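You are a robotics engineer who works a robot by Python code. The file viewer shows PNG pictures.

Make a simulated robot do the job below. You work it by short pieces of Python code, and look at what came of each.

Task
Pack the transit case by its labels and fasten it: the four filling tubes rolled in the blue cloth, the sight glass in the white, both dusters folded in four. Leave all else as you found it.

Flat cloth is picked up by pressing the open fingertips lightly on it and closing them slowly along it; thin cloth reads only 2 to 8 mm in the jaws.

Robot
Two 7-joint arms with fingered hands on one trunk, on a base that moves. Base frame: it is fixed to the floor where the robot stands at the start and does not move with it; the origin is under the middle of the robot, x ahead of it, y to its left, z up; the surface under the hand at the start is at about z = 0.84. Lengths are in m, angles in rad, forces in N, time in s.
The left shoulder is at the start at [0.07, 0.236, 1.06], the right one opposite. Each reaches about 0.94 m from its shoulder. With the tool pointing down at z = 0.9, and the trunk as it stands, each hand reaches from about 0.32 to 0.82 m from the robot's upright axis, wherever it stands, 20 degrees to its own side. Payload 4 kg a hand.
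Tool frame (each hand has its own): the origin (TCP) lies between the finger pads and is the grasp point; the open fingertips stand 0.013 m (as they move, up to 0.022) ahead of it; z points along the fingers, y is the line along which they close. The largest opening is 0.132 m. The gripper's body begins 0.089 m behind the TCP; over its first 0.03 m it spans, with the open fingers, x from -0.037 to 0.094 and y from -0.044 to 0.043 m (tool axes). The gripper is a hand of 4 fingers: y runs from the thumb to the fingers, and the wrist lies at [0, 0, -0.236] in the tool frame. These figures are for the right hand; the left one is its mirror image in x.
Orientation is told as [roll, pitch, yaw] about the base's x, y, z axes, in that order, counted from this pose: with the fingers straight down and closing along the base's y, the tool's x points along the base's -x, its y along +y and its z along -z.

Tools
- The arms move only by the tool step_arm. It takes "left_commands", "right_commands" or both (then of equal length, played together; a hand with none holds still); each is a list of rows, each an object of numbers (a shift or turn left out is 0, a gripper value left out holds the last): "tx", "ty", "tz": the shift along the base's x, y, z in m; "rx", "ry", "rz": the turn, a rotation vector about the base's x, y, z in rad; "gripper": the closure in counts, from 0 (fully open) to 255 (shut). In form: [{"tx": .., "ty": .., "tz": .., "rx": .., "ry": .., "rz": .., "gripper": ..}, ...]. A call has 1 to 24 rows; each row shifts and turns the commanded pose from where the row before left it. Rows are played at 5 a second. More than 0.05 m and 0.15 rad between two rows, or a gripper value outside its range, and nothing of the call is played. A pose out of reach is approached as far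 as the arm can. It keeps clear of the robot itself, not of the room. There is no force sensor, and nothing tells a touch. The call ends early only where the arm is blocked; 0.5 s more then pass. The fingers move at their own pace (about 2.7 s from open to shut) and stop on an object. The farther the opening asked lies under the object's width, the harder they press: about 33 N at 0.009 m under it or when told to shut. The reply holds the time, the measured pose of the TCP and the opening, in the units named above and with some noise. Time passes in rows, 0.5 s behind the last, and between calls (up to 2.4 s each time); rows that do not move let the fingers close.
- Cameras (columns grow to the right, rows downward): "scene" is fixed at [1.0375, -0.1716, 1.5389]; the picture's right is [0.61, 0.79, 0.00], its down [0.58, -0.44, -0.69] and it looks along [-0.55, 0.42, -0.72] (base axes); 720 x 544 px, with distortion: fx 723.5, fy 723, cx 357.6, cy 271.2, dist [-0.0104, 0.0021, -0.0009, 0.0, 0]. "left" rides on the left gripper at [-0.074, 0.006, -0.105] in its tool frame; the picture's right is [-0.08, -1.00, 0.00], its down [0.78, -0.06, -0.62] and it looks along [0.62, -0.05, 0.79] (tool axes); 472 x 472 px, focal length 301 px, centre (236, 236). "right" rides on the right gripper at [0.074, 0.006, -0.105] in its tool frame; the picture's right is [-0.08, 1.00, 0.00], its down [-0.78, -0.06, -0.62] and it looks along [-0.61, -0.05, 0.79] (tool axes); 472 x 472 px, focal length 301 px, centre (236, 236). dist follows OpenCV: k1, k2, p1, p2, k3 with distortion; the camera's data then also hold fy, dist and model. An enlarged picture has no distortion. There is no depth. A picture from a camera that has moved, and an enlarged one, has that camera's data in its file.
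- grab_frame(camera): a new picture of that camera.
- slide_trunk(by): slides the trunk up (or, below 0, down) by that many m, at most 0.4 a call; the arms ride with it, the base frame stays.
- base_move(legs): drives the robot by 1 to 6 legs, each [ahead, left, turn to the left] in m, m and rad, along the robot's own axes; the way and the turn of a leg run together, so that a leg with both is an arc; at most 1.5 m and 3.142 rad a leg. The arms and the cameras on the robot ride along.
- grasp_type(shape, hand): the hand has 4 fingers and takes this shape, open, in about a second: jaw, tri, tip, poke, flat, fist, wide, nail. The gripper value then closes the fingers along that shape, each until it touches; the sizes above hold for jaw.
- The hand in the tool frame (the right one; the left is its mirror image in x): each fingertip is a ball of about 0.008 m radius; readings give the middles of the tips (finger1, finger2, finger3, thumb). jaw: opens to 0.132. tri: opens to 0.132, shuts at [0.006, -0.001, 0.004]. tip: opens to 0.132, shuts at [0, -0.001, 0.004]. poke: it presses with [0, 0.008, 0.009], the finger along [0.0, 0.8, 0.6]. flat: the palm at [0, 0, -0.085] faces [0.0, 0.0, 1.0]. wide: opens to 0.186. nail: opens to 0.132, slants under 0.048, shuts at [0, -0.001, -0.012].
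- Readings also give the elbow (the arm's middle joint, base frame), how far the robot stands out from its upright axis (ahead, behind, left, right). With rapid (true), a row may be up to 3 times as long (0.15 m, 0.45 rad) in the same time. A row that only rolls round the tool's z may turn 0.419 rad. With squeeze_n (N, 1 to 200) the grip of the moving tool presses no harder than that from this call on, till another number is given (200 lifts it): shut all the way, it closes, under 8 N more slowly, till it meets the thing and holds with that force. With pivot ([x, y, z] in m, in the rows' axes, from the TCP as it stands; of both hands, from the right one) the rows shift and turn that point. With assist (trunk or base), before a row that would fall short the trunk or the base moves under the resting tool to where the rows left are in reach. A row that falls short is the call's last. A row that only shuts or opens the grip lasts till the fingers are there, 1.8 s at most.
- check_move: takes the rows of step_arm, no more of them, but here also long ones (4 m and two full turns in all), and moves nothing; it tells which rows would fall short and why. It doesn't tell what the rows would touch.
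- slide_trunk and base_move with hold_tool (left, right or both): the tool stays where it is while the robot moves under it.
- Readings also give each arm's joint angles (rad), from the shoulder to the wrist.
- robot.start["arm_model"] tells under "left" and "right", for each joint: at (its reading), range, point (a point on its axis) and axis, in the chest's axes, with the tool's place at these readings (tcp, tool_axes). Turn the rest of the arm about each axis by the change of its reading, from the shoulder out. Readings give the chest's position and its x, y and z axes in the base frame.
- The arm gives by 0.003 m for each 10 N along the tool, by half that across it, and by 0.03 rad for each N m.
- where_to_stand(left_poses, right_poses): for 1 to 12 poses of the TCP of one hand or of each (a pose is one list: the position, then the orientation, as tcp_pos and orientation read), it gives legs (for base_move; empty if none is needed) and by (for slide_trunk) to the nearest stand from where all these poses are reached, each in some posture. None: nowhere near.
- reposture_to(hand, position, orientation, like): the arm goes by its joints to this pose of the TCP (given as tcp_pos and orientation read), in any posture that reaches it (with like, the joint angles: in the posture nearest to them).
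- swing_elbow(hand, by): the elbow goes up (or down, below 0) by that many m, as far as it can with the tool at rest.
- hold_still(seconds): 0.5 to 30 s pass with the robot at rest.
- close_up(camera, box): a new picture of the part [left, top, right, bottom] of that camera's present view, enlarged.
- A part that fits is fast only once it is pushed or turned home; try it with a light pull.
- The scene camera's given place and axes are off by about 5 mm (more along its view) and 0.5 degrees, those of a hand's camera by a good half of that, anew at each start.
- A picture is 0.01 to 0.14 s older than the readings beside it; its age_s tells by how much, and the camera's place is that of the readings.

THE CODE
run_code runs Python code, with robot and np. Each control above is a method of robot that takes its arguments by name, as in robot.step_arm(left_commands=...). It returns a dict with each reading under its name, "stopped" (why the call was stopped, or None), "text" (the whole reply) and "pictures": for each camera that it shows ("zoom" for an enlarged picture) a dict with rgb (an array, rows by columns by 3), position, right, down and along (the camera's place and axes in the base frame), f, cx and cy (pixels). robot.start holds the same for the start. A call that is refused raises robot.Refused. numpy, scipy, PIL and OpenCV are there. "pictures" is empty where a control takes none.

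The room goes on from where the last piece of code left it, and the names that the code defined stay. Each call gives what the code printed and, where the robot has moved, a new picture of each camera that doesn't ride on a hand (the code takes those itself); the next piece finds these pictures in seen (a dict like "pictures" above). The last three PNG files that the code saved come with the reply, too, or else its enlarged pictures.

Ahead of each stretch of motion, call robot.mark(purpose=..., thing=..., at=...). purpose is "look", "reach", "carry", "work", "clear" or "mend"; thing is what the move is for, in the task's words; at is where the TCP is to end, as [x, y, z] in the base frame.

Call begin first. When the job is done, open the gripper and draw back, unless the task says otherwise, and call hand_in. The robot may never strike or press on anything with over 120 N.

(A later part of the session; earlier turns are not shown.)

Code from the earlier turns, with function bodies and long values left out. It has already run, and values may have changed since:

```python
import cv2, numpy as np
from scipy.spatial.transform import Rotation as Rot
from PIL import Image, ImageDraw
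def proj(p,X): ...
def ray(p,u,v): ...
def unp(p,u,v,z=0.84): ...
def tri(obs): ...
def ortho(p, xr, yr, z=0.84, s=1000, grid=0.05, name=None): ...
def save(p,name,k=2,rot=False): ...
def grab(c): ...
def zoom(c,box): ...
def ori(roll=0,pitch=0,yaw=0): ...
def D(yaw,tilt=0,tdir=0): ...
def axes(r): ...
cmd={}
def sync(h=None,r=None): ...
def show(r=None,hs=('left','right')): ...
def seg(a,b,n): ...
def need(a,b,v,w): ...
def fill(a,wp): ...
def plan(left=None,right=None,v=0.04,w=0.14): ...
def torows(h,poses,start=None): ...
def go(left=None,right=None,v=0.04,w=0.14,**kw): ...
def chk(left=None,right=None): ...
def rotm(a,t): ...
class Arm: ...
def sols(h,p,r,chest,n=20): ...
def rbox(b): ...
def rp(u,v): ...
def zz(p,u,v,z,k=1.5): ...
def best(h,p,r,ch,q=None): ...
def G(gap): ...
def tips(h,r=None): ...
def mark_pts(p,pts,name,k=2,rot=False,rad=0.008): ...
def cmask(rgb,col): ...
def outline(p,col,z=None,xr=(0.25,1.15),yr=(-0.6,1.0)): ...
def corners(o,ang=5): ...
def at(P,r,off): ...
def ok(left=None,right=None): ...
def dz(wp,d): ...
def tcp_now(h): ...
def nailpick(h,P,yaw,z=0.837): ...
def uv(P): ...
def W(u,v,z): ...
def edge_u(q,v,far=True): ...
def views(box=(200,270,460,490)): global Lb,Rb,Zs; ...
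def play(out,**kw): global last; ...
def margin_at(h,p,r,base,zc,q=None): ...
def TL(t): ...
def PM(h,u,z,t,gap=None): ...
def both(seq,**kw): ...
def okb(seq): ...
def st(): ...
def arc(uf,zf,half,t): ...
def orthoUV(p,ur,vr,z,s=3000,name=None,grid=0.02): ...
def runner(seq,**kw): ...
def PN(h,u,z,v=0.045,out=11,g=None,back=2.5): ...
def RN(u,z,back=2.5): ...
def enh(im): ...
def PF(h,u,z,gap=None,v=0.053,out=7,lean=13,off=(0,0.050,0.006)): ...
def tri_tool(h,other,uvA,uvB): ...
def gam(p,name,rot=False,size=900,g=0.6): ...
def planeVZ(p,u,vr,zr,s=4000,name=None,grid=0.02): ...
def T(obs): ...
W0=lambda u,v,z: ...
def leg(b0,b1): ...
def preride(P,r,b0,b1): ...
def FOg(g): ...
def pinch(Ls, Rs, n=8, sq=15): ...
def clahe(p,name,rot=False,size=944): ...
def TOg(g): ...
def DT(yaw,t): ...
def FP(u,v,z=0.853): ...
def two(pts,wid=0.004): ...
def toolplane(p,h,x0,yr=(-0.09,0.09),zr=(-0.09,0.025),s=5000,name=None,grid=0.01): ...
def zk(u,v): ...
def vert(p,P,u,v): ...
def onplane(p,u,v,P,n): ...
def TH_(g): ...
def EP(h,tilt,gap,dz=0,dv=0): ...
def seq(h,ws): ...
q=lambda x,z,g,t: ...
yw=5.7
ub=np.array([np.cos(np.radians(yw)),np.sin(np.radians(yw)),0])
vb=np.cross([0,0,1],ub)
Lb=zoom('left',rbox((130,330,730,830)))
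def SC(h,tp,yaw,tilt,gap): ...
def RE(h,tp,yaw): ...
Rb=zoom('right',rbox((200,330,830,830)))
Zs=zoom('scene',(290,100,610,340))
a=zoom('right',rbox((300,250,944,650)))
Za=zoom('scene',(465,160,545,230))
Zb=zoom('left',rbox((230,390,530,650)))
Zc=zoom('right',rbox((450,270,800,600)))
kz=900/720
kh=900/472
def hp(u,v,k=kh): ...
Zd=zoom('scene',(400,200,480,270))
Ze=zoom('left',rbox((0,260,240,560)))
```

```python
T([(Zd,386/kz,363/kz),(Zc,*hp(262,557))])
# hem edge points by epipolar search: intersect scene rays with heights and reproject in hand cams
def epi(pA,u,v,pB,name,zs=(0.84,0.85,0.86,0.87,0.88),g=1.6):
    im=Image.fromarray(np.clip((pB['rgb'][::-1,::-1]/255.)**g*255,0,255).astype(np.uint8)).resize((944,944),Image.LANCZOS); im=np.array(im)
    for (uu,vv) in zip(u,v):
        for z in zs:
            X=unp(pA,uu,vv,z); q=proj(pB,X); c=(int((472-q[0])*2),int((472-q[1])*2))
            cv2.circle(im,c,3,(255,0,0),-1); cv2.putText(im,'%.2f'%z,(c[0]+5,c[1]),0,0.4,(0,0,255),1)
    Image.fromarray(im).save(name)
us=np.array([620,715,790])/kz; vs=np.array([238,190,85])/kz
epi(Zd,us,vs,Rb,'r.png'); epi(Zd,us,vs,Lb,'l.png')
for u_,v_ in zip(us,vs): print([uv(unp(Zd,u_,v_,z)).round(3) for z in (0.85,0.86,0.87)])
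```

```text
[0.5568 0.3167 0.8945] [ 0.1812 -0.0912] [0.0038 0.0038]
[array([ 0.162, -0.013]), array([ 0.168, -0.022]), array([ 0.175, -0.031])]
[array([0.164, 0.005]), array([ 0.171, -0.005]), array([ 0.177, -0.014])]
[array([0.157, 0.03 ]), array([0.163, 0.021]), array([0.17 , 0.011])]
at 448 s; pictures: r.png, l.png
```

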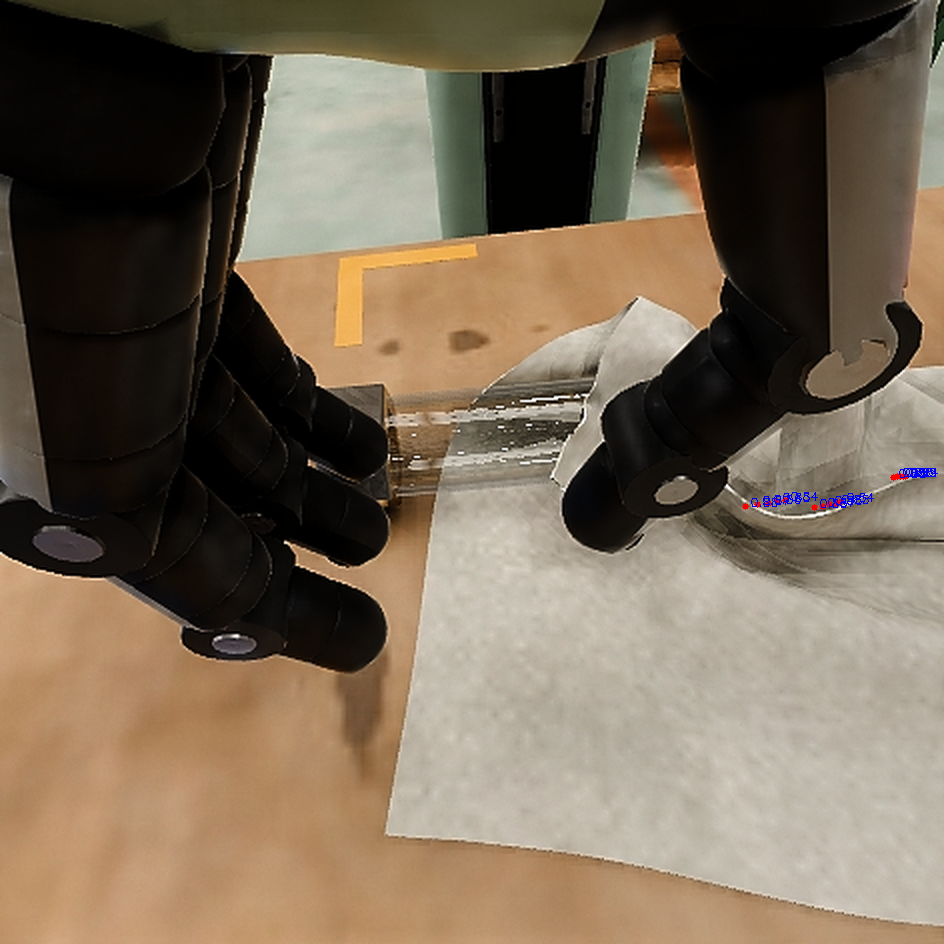

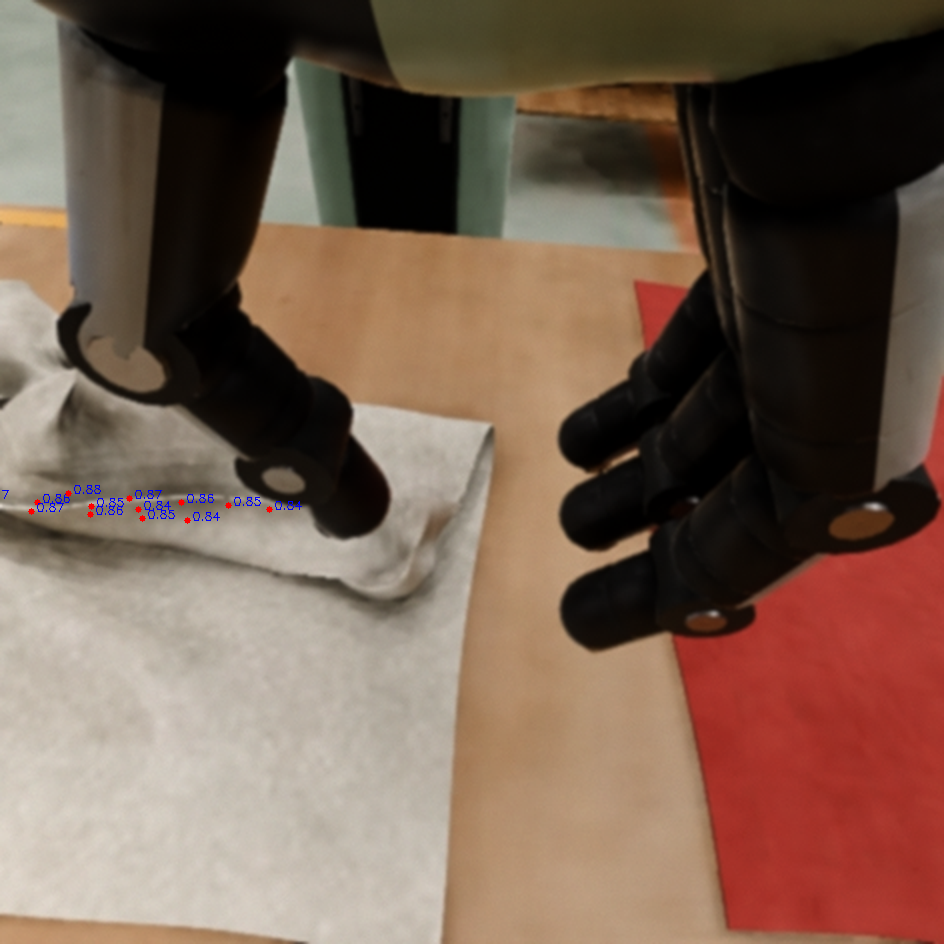

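```python
robot.mark(purpose='mend',thing='sight glass and white cloth',at=list(W(0.127,-0.105,0.862)))
Lw=[(W(0.175,0.105,0.90),DT(yw,0),G(0.034)),(W(0.156,0.100,0.885),DT(yw,0),G(0.034))]
Rw=[(W(0.165,-0.115,0.935),D(145),G(0.05)),(W(0.127,-0.106,0.925),D(90+yw),G(0.056))]
print(ok(left=Lw,right=Rw))
go(left=Lw,right=Rw,v=0.02,w=0.148,squeeze_n=15); show()
views((340,150,580,320))
```

```text
True
t 450.3 stopped None
  left [0.513  0.5053 0.8844] [0.1 0.1 5.6] gap 0.0356 err [ 0.0002  0.0008 -0.0006] q [1.477, 0.372, -2.007, 1.625, -1.105, -0.117, -1.895]
  right [0.5043 0.2947 0.925 ] [-0.1 -0.1 95.6] gap 0.0546 err [-0.0001 -0.0019  0.    ] q [1.464, 0.466, -1.871, 1.803, -1.25, -0.176, -0.248]
at 450 s; pictures: scene, r.png, l.png, z.png
```

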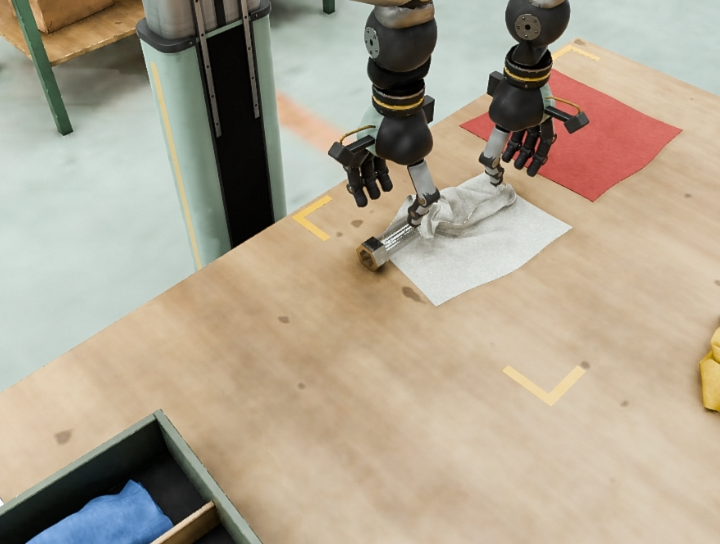

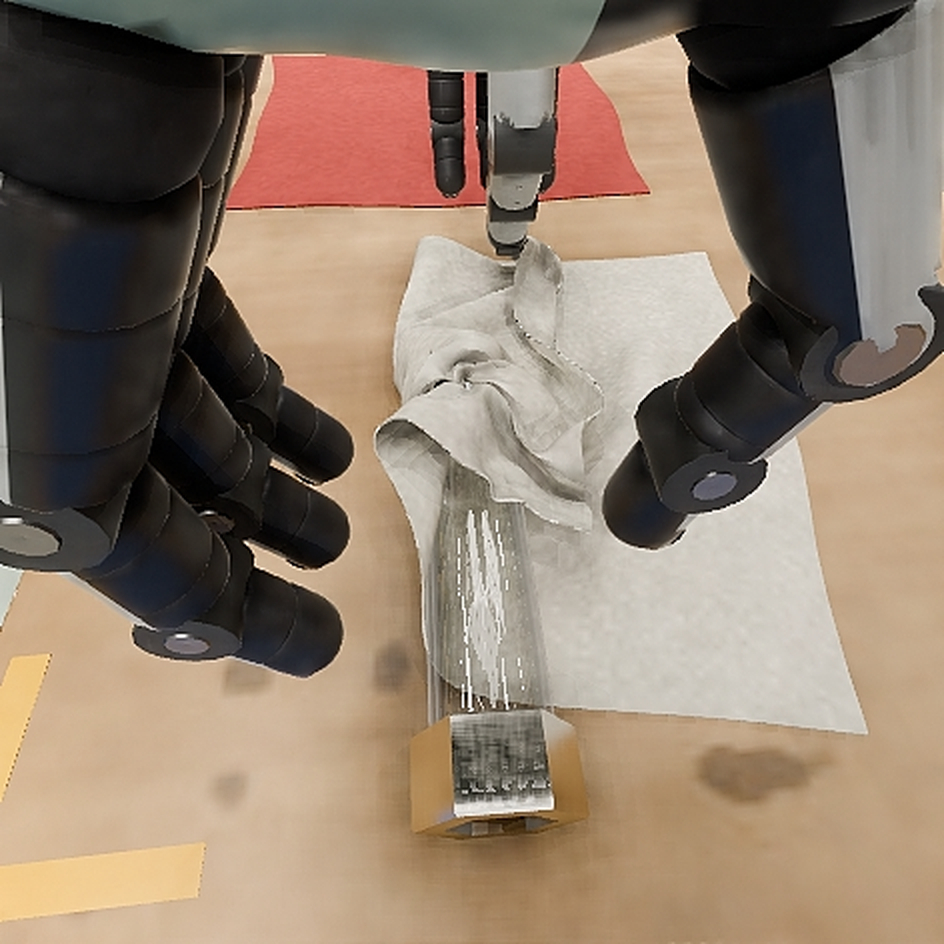

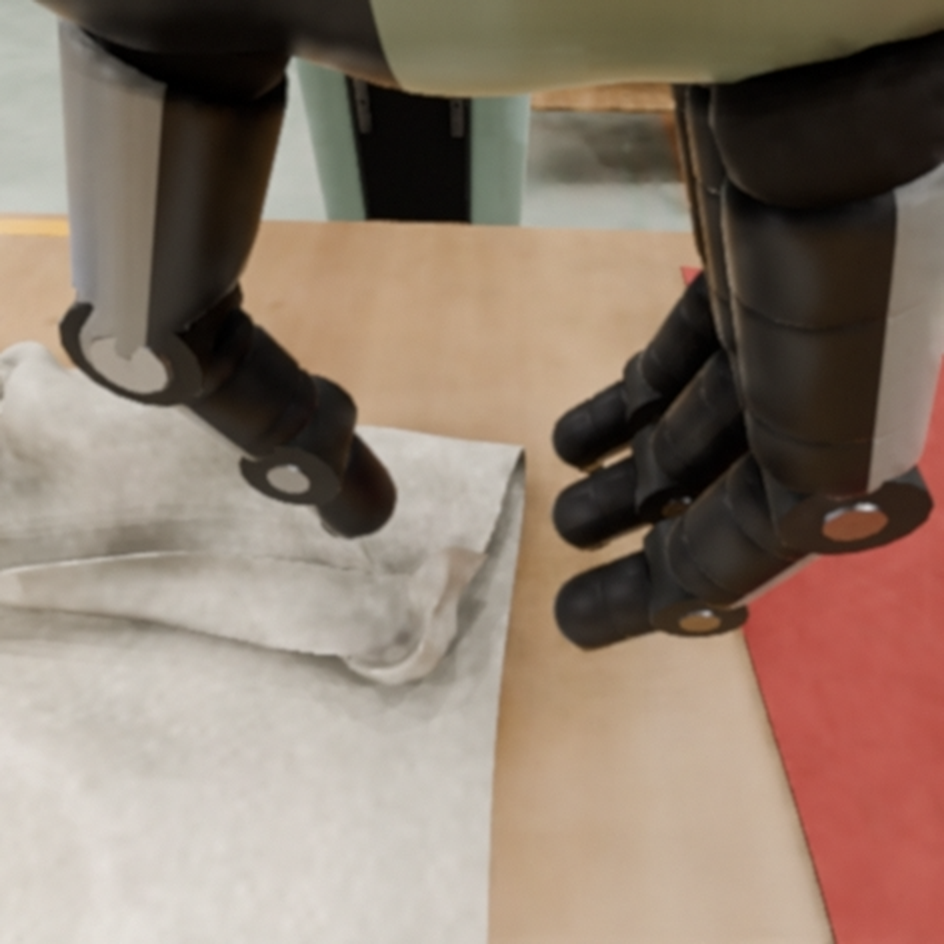

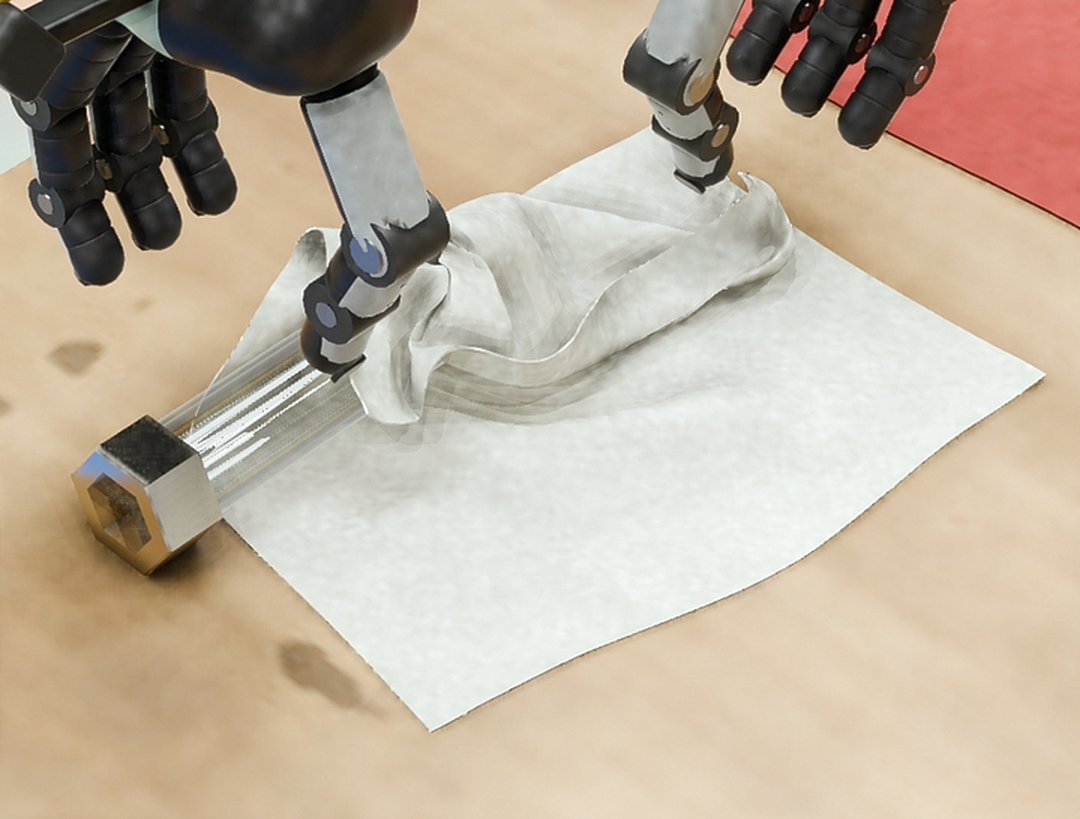

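```python
a1=uv((unp(Rb,*rp(427,720),0.857)+unp(Rb,*rp(553,705),0.857))/2); a2=uv((unp(Rb,*rp(441,505),0.857)+unp(Rb,*rp(522,505),0.857))/2)
print(a1,a2,uv(np.mean([unp(Rb,*rp(*p_),0.876) for p_ in [(451,715),(541,711),(554,810),(455,816)]],0)))
T([(Rb,*rp(590,529)),(Zs,421/1.5,420/1.5)]); T([(Lb,*rp(486,556)),(Zs,741/1.5,173/1.5)])
lp=W(0.157,0.0985,0.8575); gp=W(0.1268,-0.099,0.862)
rl=DT(yw,0); rr=D(90+yw)
go(left=[(lp+[0,0,0.01],rl,G(0.034)),(lp,rl,G(0.034))],right=[(gp+[0,0,0.02],rr,G(0.052)),(gp,rr,G(0.05))],v=[0.015,0.007]); show()
print(uv(tips('left')).round(4).tolist(),tips('left')[:,2].round(4))
views((340,150,580,320))
```

```text
[ 0.1304 -0.1321] [ 0.1342 -0.0623] [ 0.1304 -0.1486]
[0.5427 0.3306 0.8668] [ 0.1685 -0.076 ] [0.0044 0.0044]
[0.5063 0.5096 0.8518] [0.15   0.1057] [0.0002 0.0002]
t 451.9 stopped None
  left [0.5149 0.5025 0.8575] [0.1 0.1 5.6] gap 0.0356 err [ 0.001  -0.0006  0.    ] q [1.426, 0.344, -2.028, 1.557, -1.061, -0.133, -1.932]
  right [0.5022 0.3028 0.8603] [-0.1 -0.1 95.8] gap 0.0502 err [-0.0013 -0.0008 -0.0017] q [1.351, 0.408, -1.92, 1.663, -1.15, -0.244, -0.333]
[[0.181, 0.1237], [0.1577, 0.1228], [0.1354, 0.1239], [0.1575, 0.0713]] [0.8518 0.8528 0.8523 0.8553]
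at 453 s; pictures: scene, r.png, l.png, z.png
```

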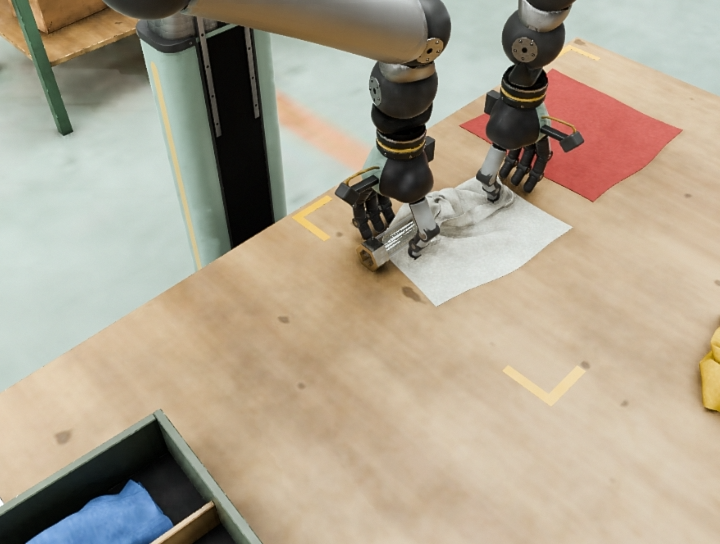

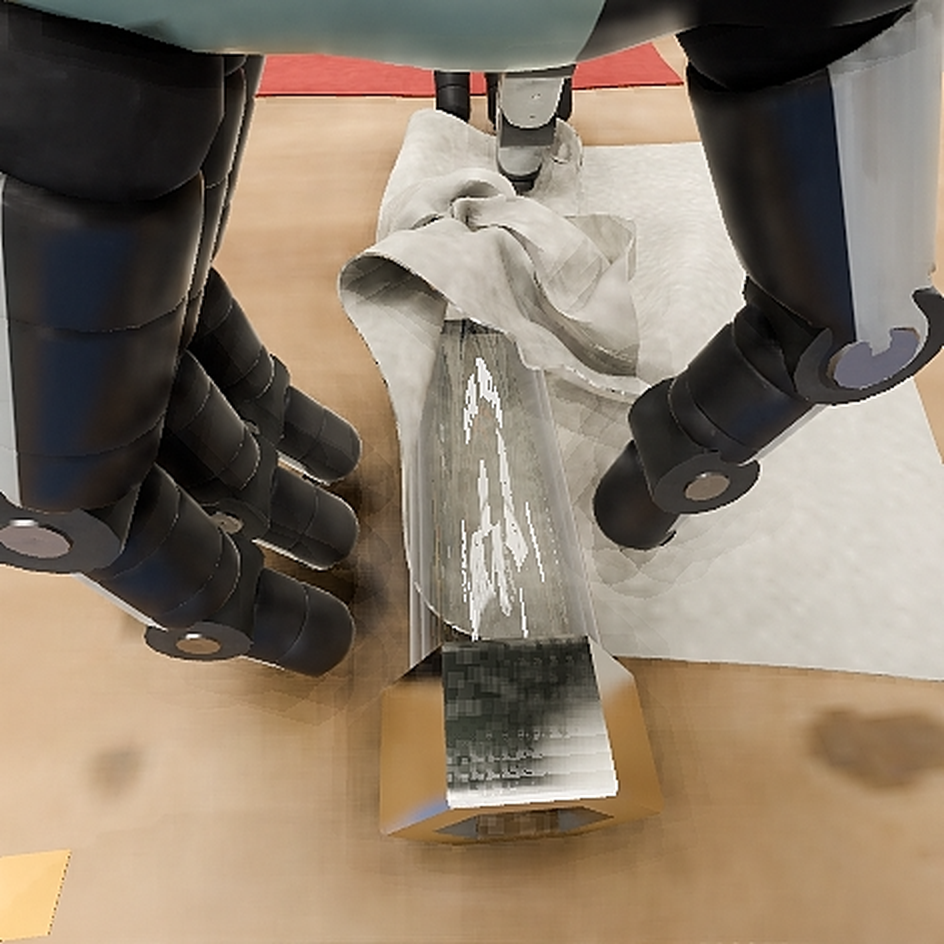

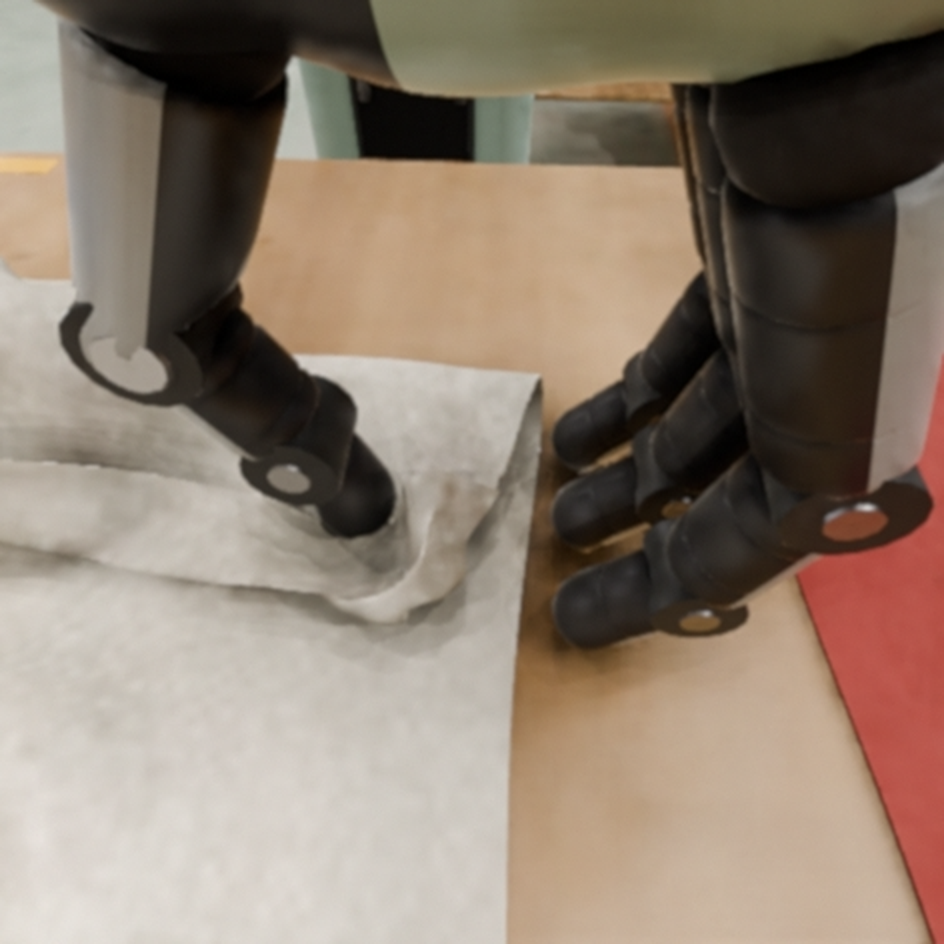

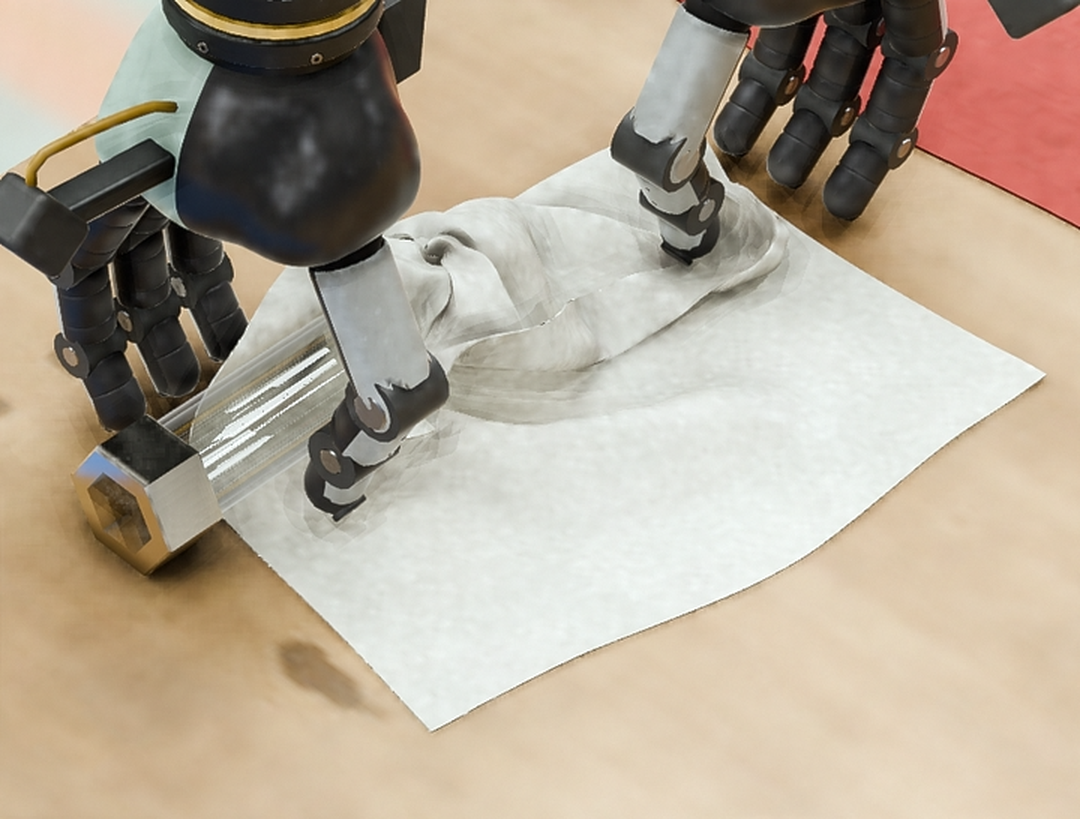

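```python
lp=W(0.157,0.0955,0.8553); gp=W(0.133,-0.099,0.863); rr=D(90+yw-2.5); rl=DT(yw,2)
o={'left':seq('left',[((lp+0.002*vb,rl,G(0.026)),2),((lp,rl,255),5),((lp,rl,255),2)]),
   'right':seq('right',[((gp,rr,G(0.042)),2),((gp,rr,G(0.02)),5),((gp,rr,G(0.02)),2)])}
play(o,squeeze_n=18); show()
print(uv(tips('left')).round(4).tolist(),tips('left')[:,2].round(4))
Rb=grab('right'); save(Rb,'r.png',rot=True)
gam(zoom('left',rbox((260,380,700,740))),'l.png',True,size=800,g=1.2)
```

```text
t 456.5 stopped None
  left [0.515  0.5    0.8562] [ 1.6 -0.1  5.6] gap 0.0023 err [ 0.0008 -0.0001  0.0009] q [1.424, 0.314, -2.033, 1.541, -1.086, -0.14, -1.911]
  right [0.5092 0.3052 0.8604] [ 0.2 -0.2 93.4] gap 0.0316 err [-0.0005  0.001  -0.0026] q [1.351, 0.405, -1.909, 1.642, -1.157, -0.234, -0.305]
[[0.1812, 0.0962], [0.1577, 0.1073], [0.135, 0.0963], [0.1582, 0.0924]] [0.8549 0.8507 0.8538 0.8559]
at 457 s; pictures: scene, r.png, l.png
```

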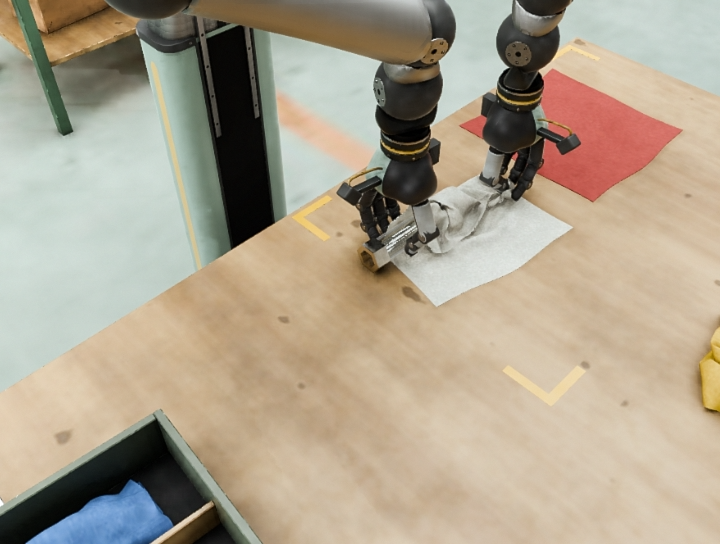

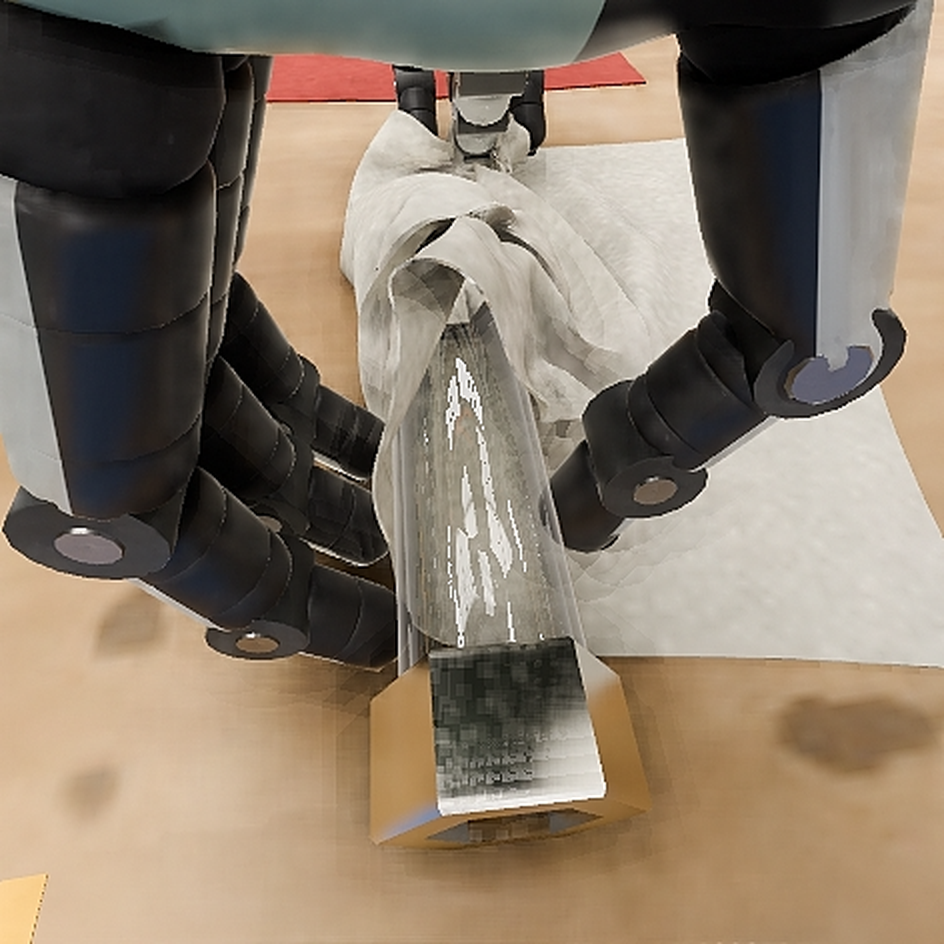

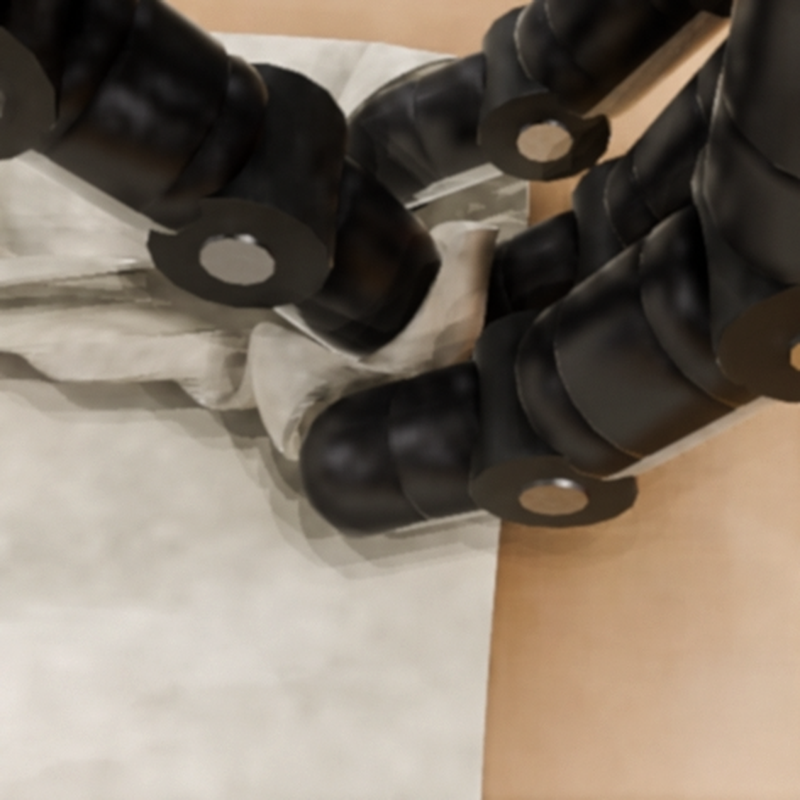

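```python
robot.mark(purpose='mend',thing='sight glass and white cloth',at=list(W(0.188,-0.099,0.863)))
go(left=[(lp+0.04*ub+[0,0,0.003],None,None)],right=[(gp+0.06*ub+[0,0,0.001],None,None)],v=0.008,squeeze_n=18); show()
views((350,160,620,350))
```

```text
t 459.4 stopped None
  left [0.5557 0.5046 0.8586] [ 1.6 -0.1  5.6] gap 0.0 err [0.0017 0.0005 0.0003] q [1.435, 0.265, -2.032, 1.384, -1.084, -0.059, -2.002]
  right [0.5694 0.3112 0.8654] [ 0.2 -0.1 93.3] gap 0.0316 err [0.     0.001  0.0014] q [1.368, 0.333, -1.897, 1.41, -1.152, -0.129, -0.449]
at 461 s; pictures: scene, r.png, l.png, z.png
```

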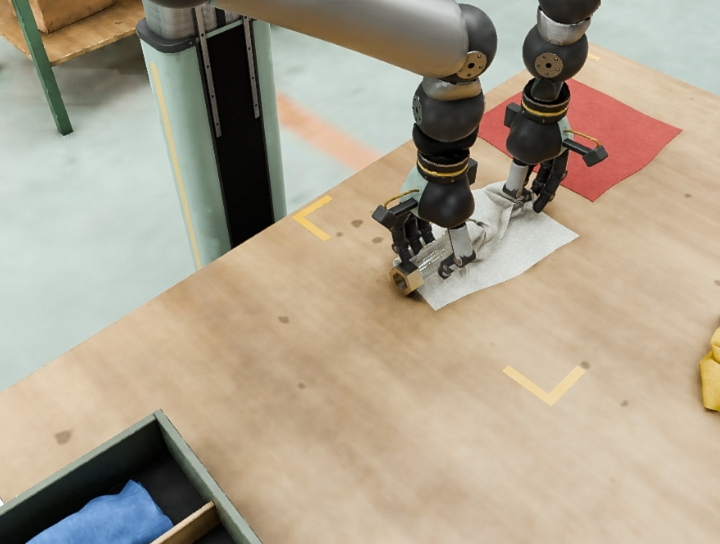

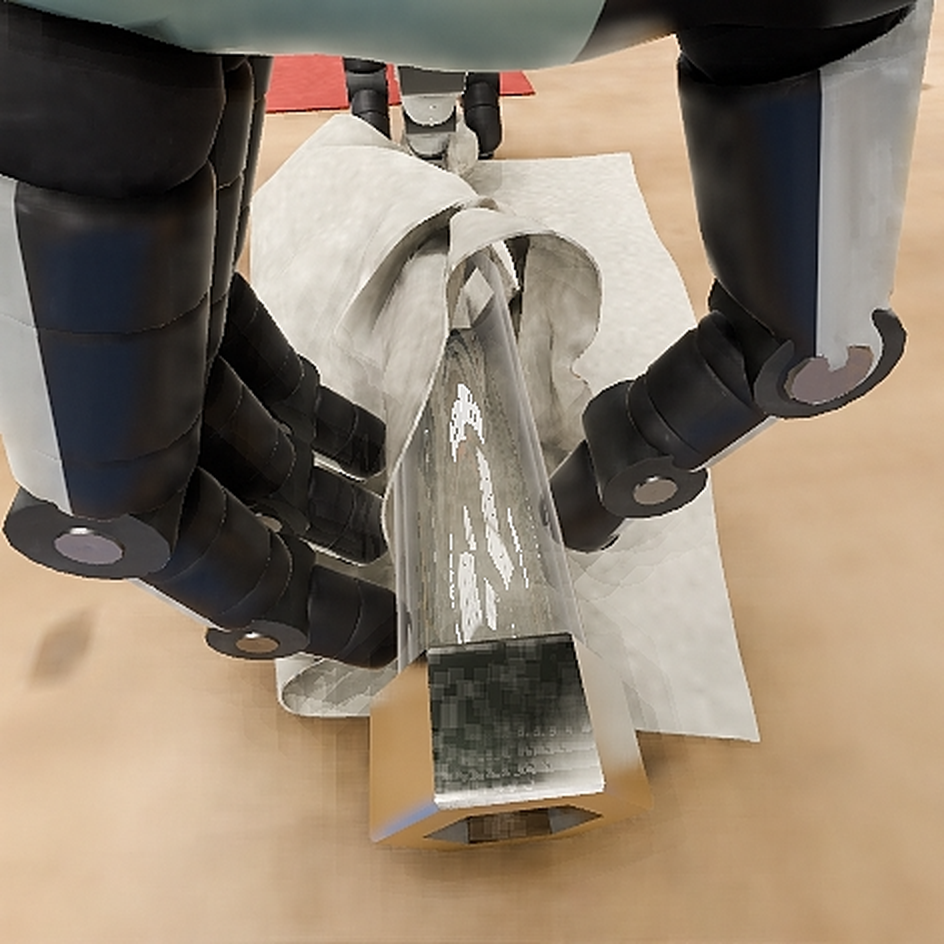

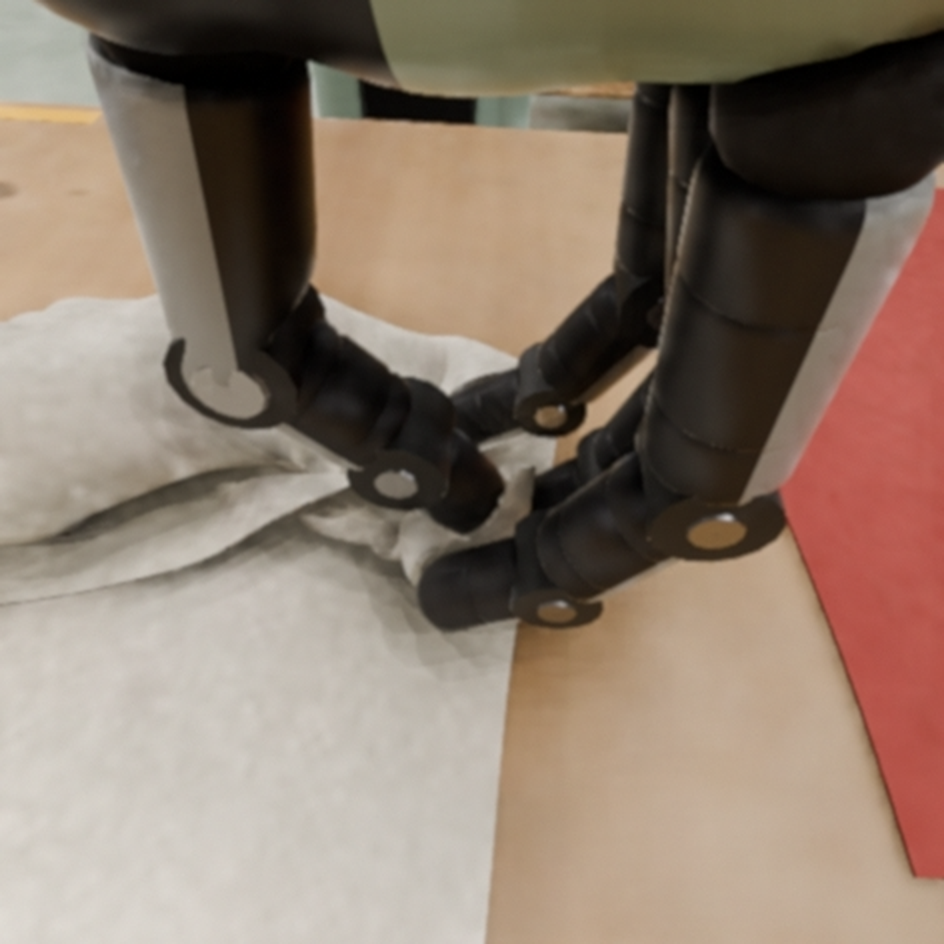

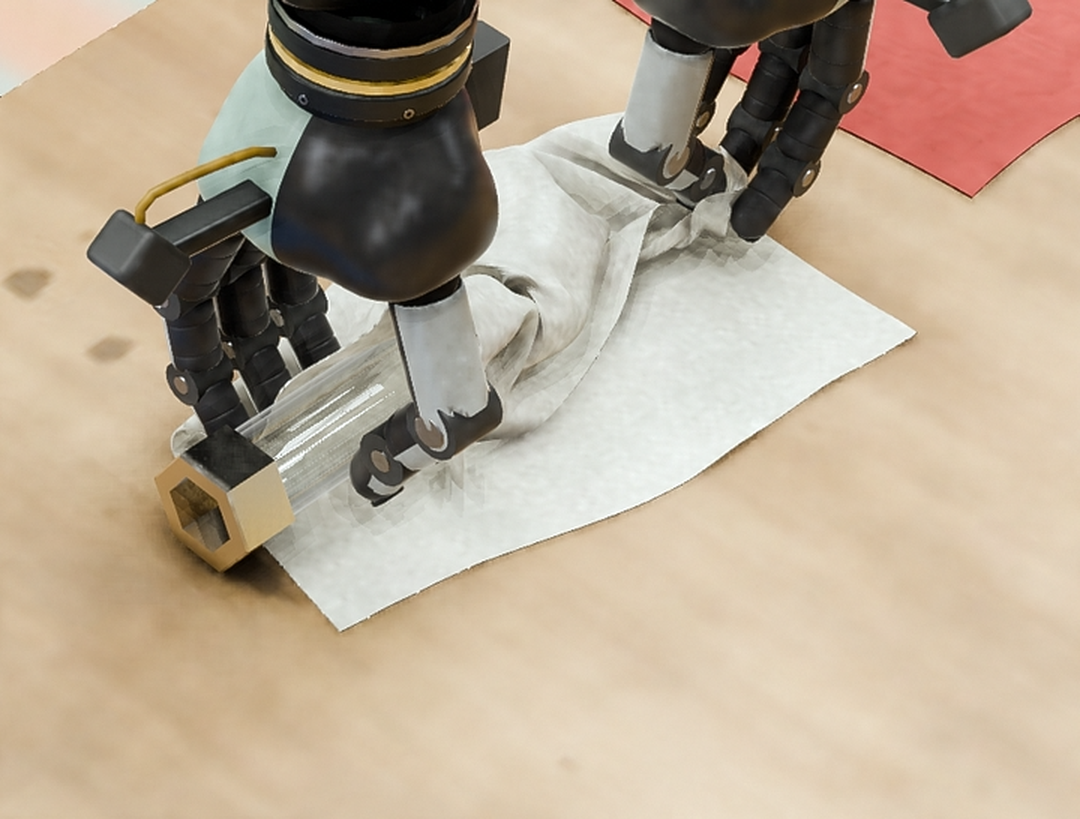

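```python
lc=cmd['left'][0].copy(); lc[2]=0.8505
g0=cmd['right'][0].copy(); g0[2]=0.8605; rr=cmd['right'][1]; rl=cmd['left'][1]
dv=-(Rot.from_euler('z',-2.5,degrees=True).apply(vb))
o={'left':seq('left',[((lc,rl,255),2),((lc,rl,255),10)]),
   'right':seq('right',[((g0,rr,G(0.02)),2),((g0,rr,G(0.0385)),2),((g0,rr,G(0.0385)),2),((g0+0.05*dv,rr,G(0.0385)),6)])}
play(o,squeeze_n=18); show()
views((330,160,600,350))
```

```text
t 466.3 stopped None
  left [0.5551 0.5048 0.855 ] [ 2.2 -0.2  5.7] gap 0.0 err [0.0011 0.0007 0.0045] q [1.424, 0.253, -2.037, 1.36, -1.082, -0.061, -2.007]
  right [0.5709 0.2618 0.8595] [ 0.1 -0.2 93.3] gap 0.0394 err [-0.0013  0.0016 -0.001 ] q [1.382, 0.445, -1.937, 1.466, -1.107, -0.124, -0.506]
at 468 s; pictures: scene, r.png, l.png, z.png
```

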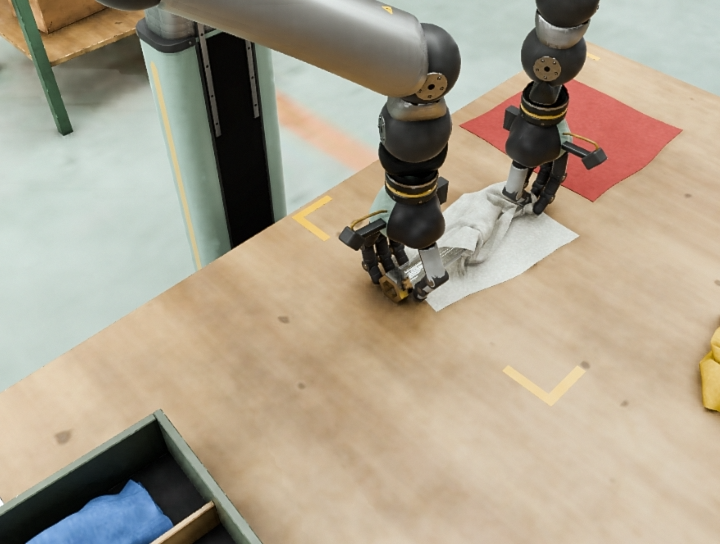

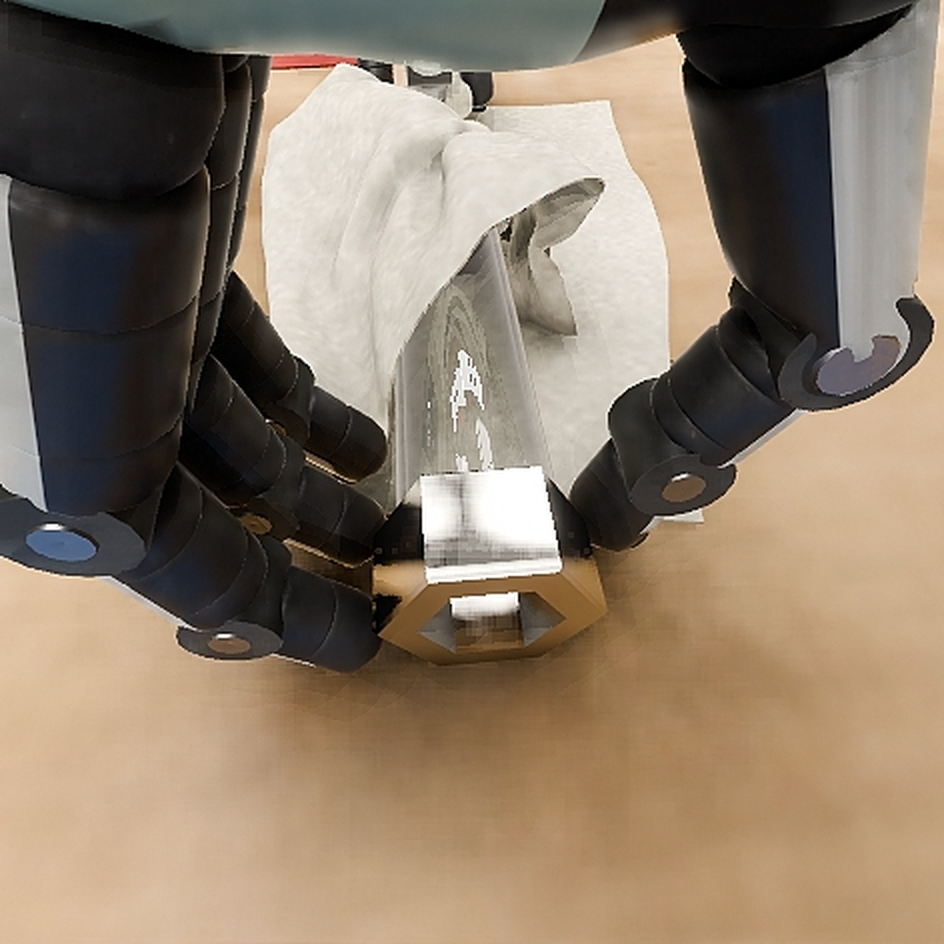

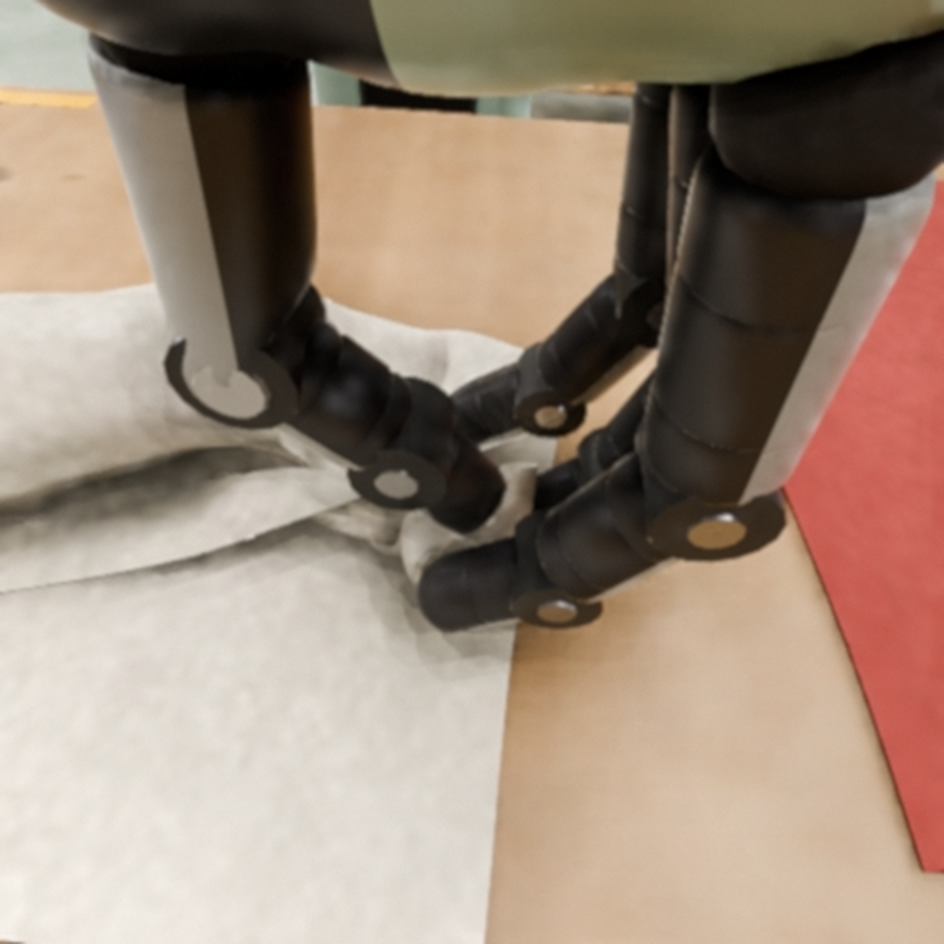

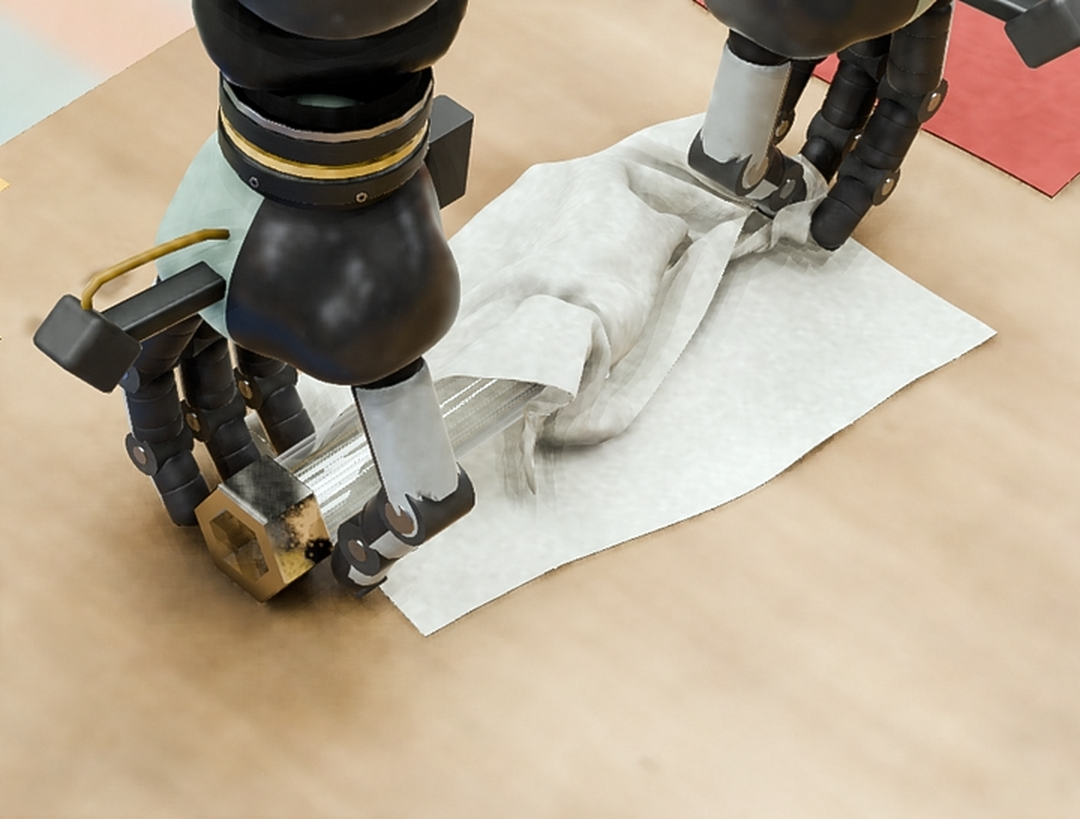

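```python
g1=cmd['right'][0].copy()
o={'right':seq('right',[((g1,rr,G(0.033)),2),((g1+0.035*dv,rr,G(0.033)),4)])}
play(o,squeeze_n=18); show(hs=['right'])
views((310,160,600,370))
```

```text
t 472.2 stopped None
  right [0.5718 0.2248 0.86  ] [ 0.1 -0.2 93.3] gap 0.0339 err [-0.0023 -0.0005 -0.0005] q [1.389, 0.531, -1.946, 1.501, -1.091, -0.126, -0.559]
at 474 s; pictures: scene, r.png, l.png, z.png
```

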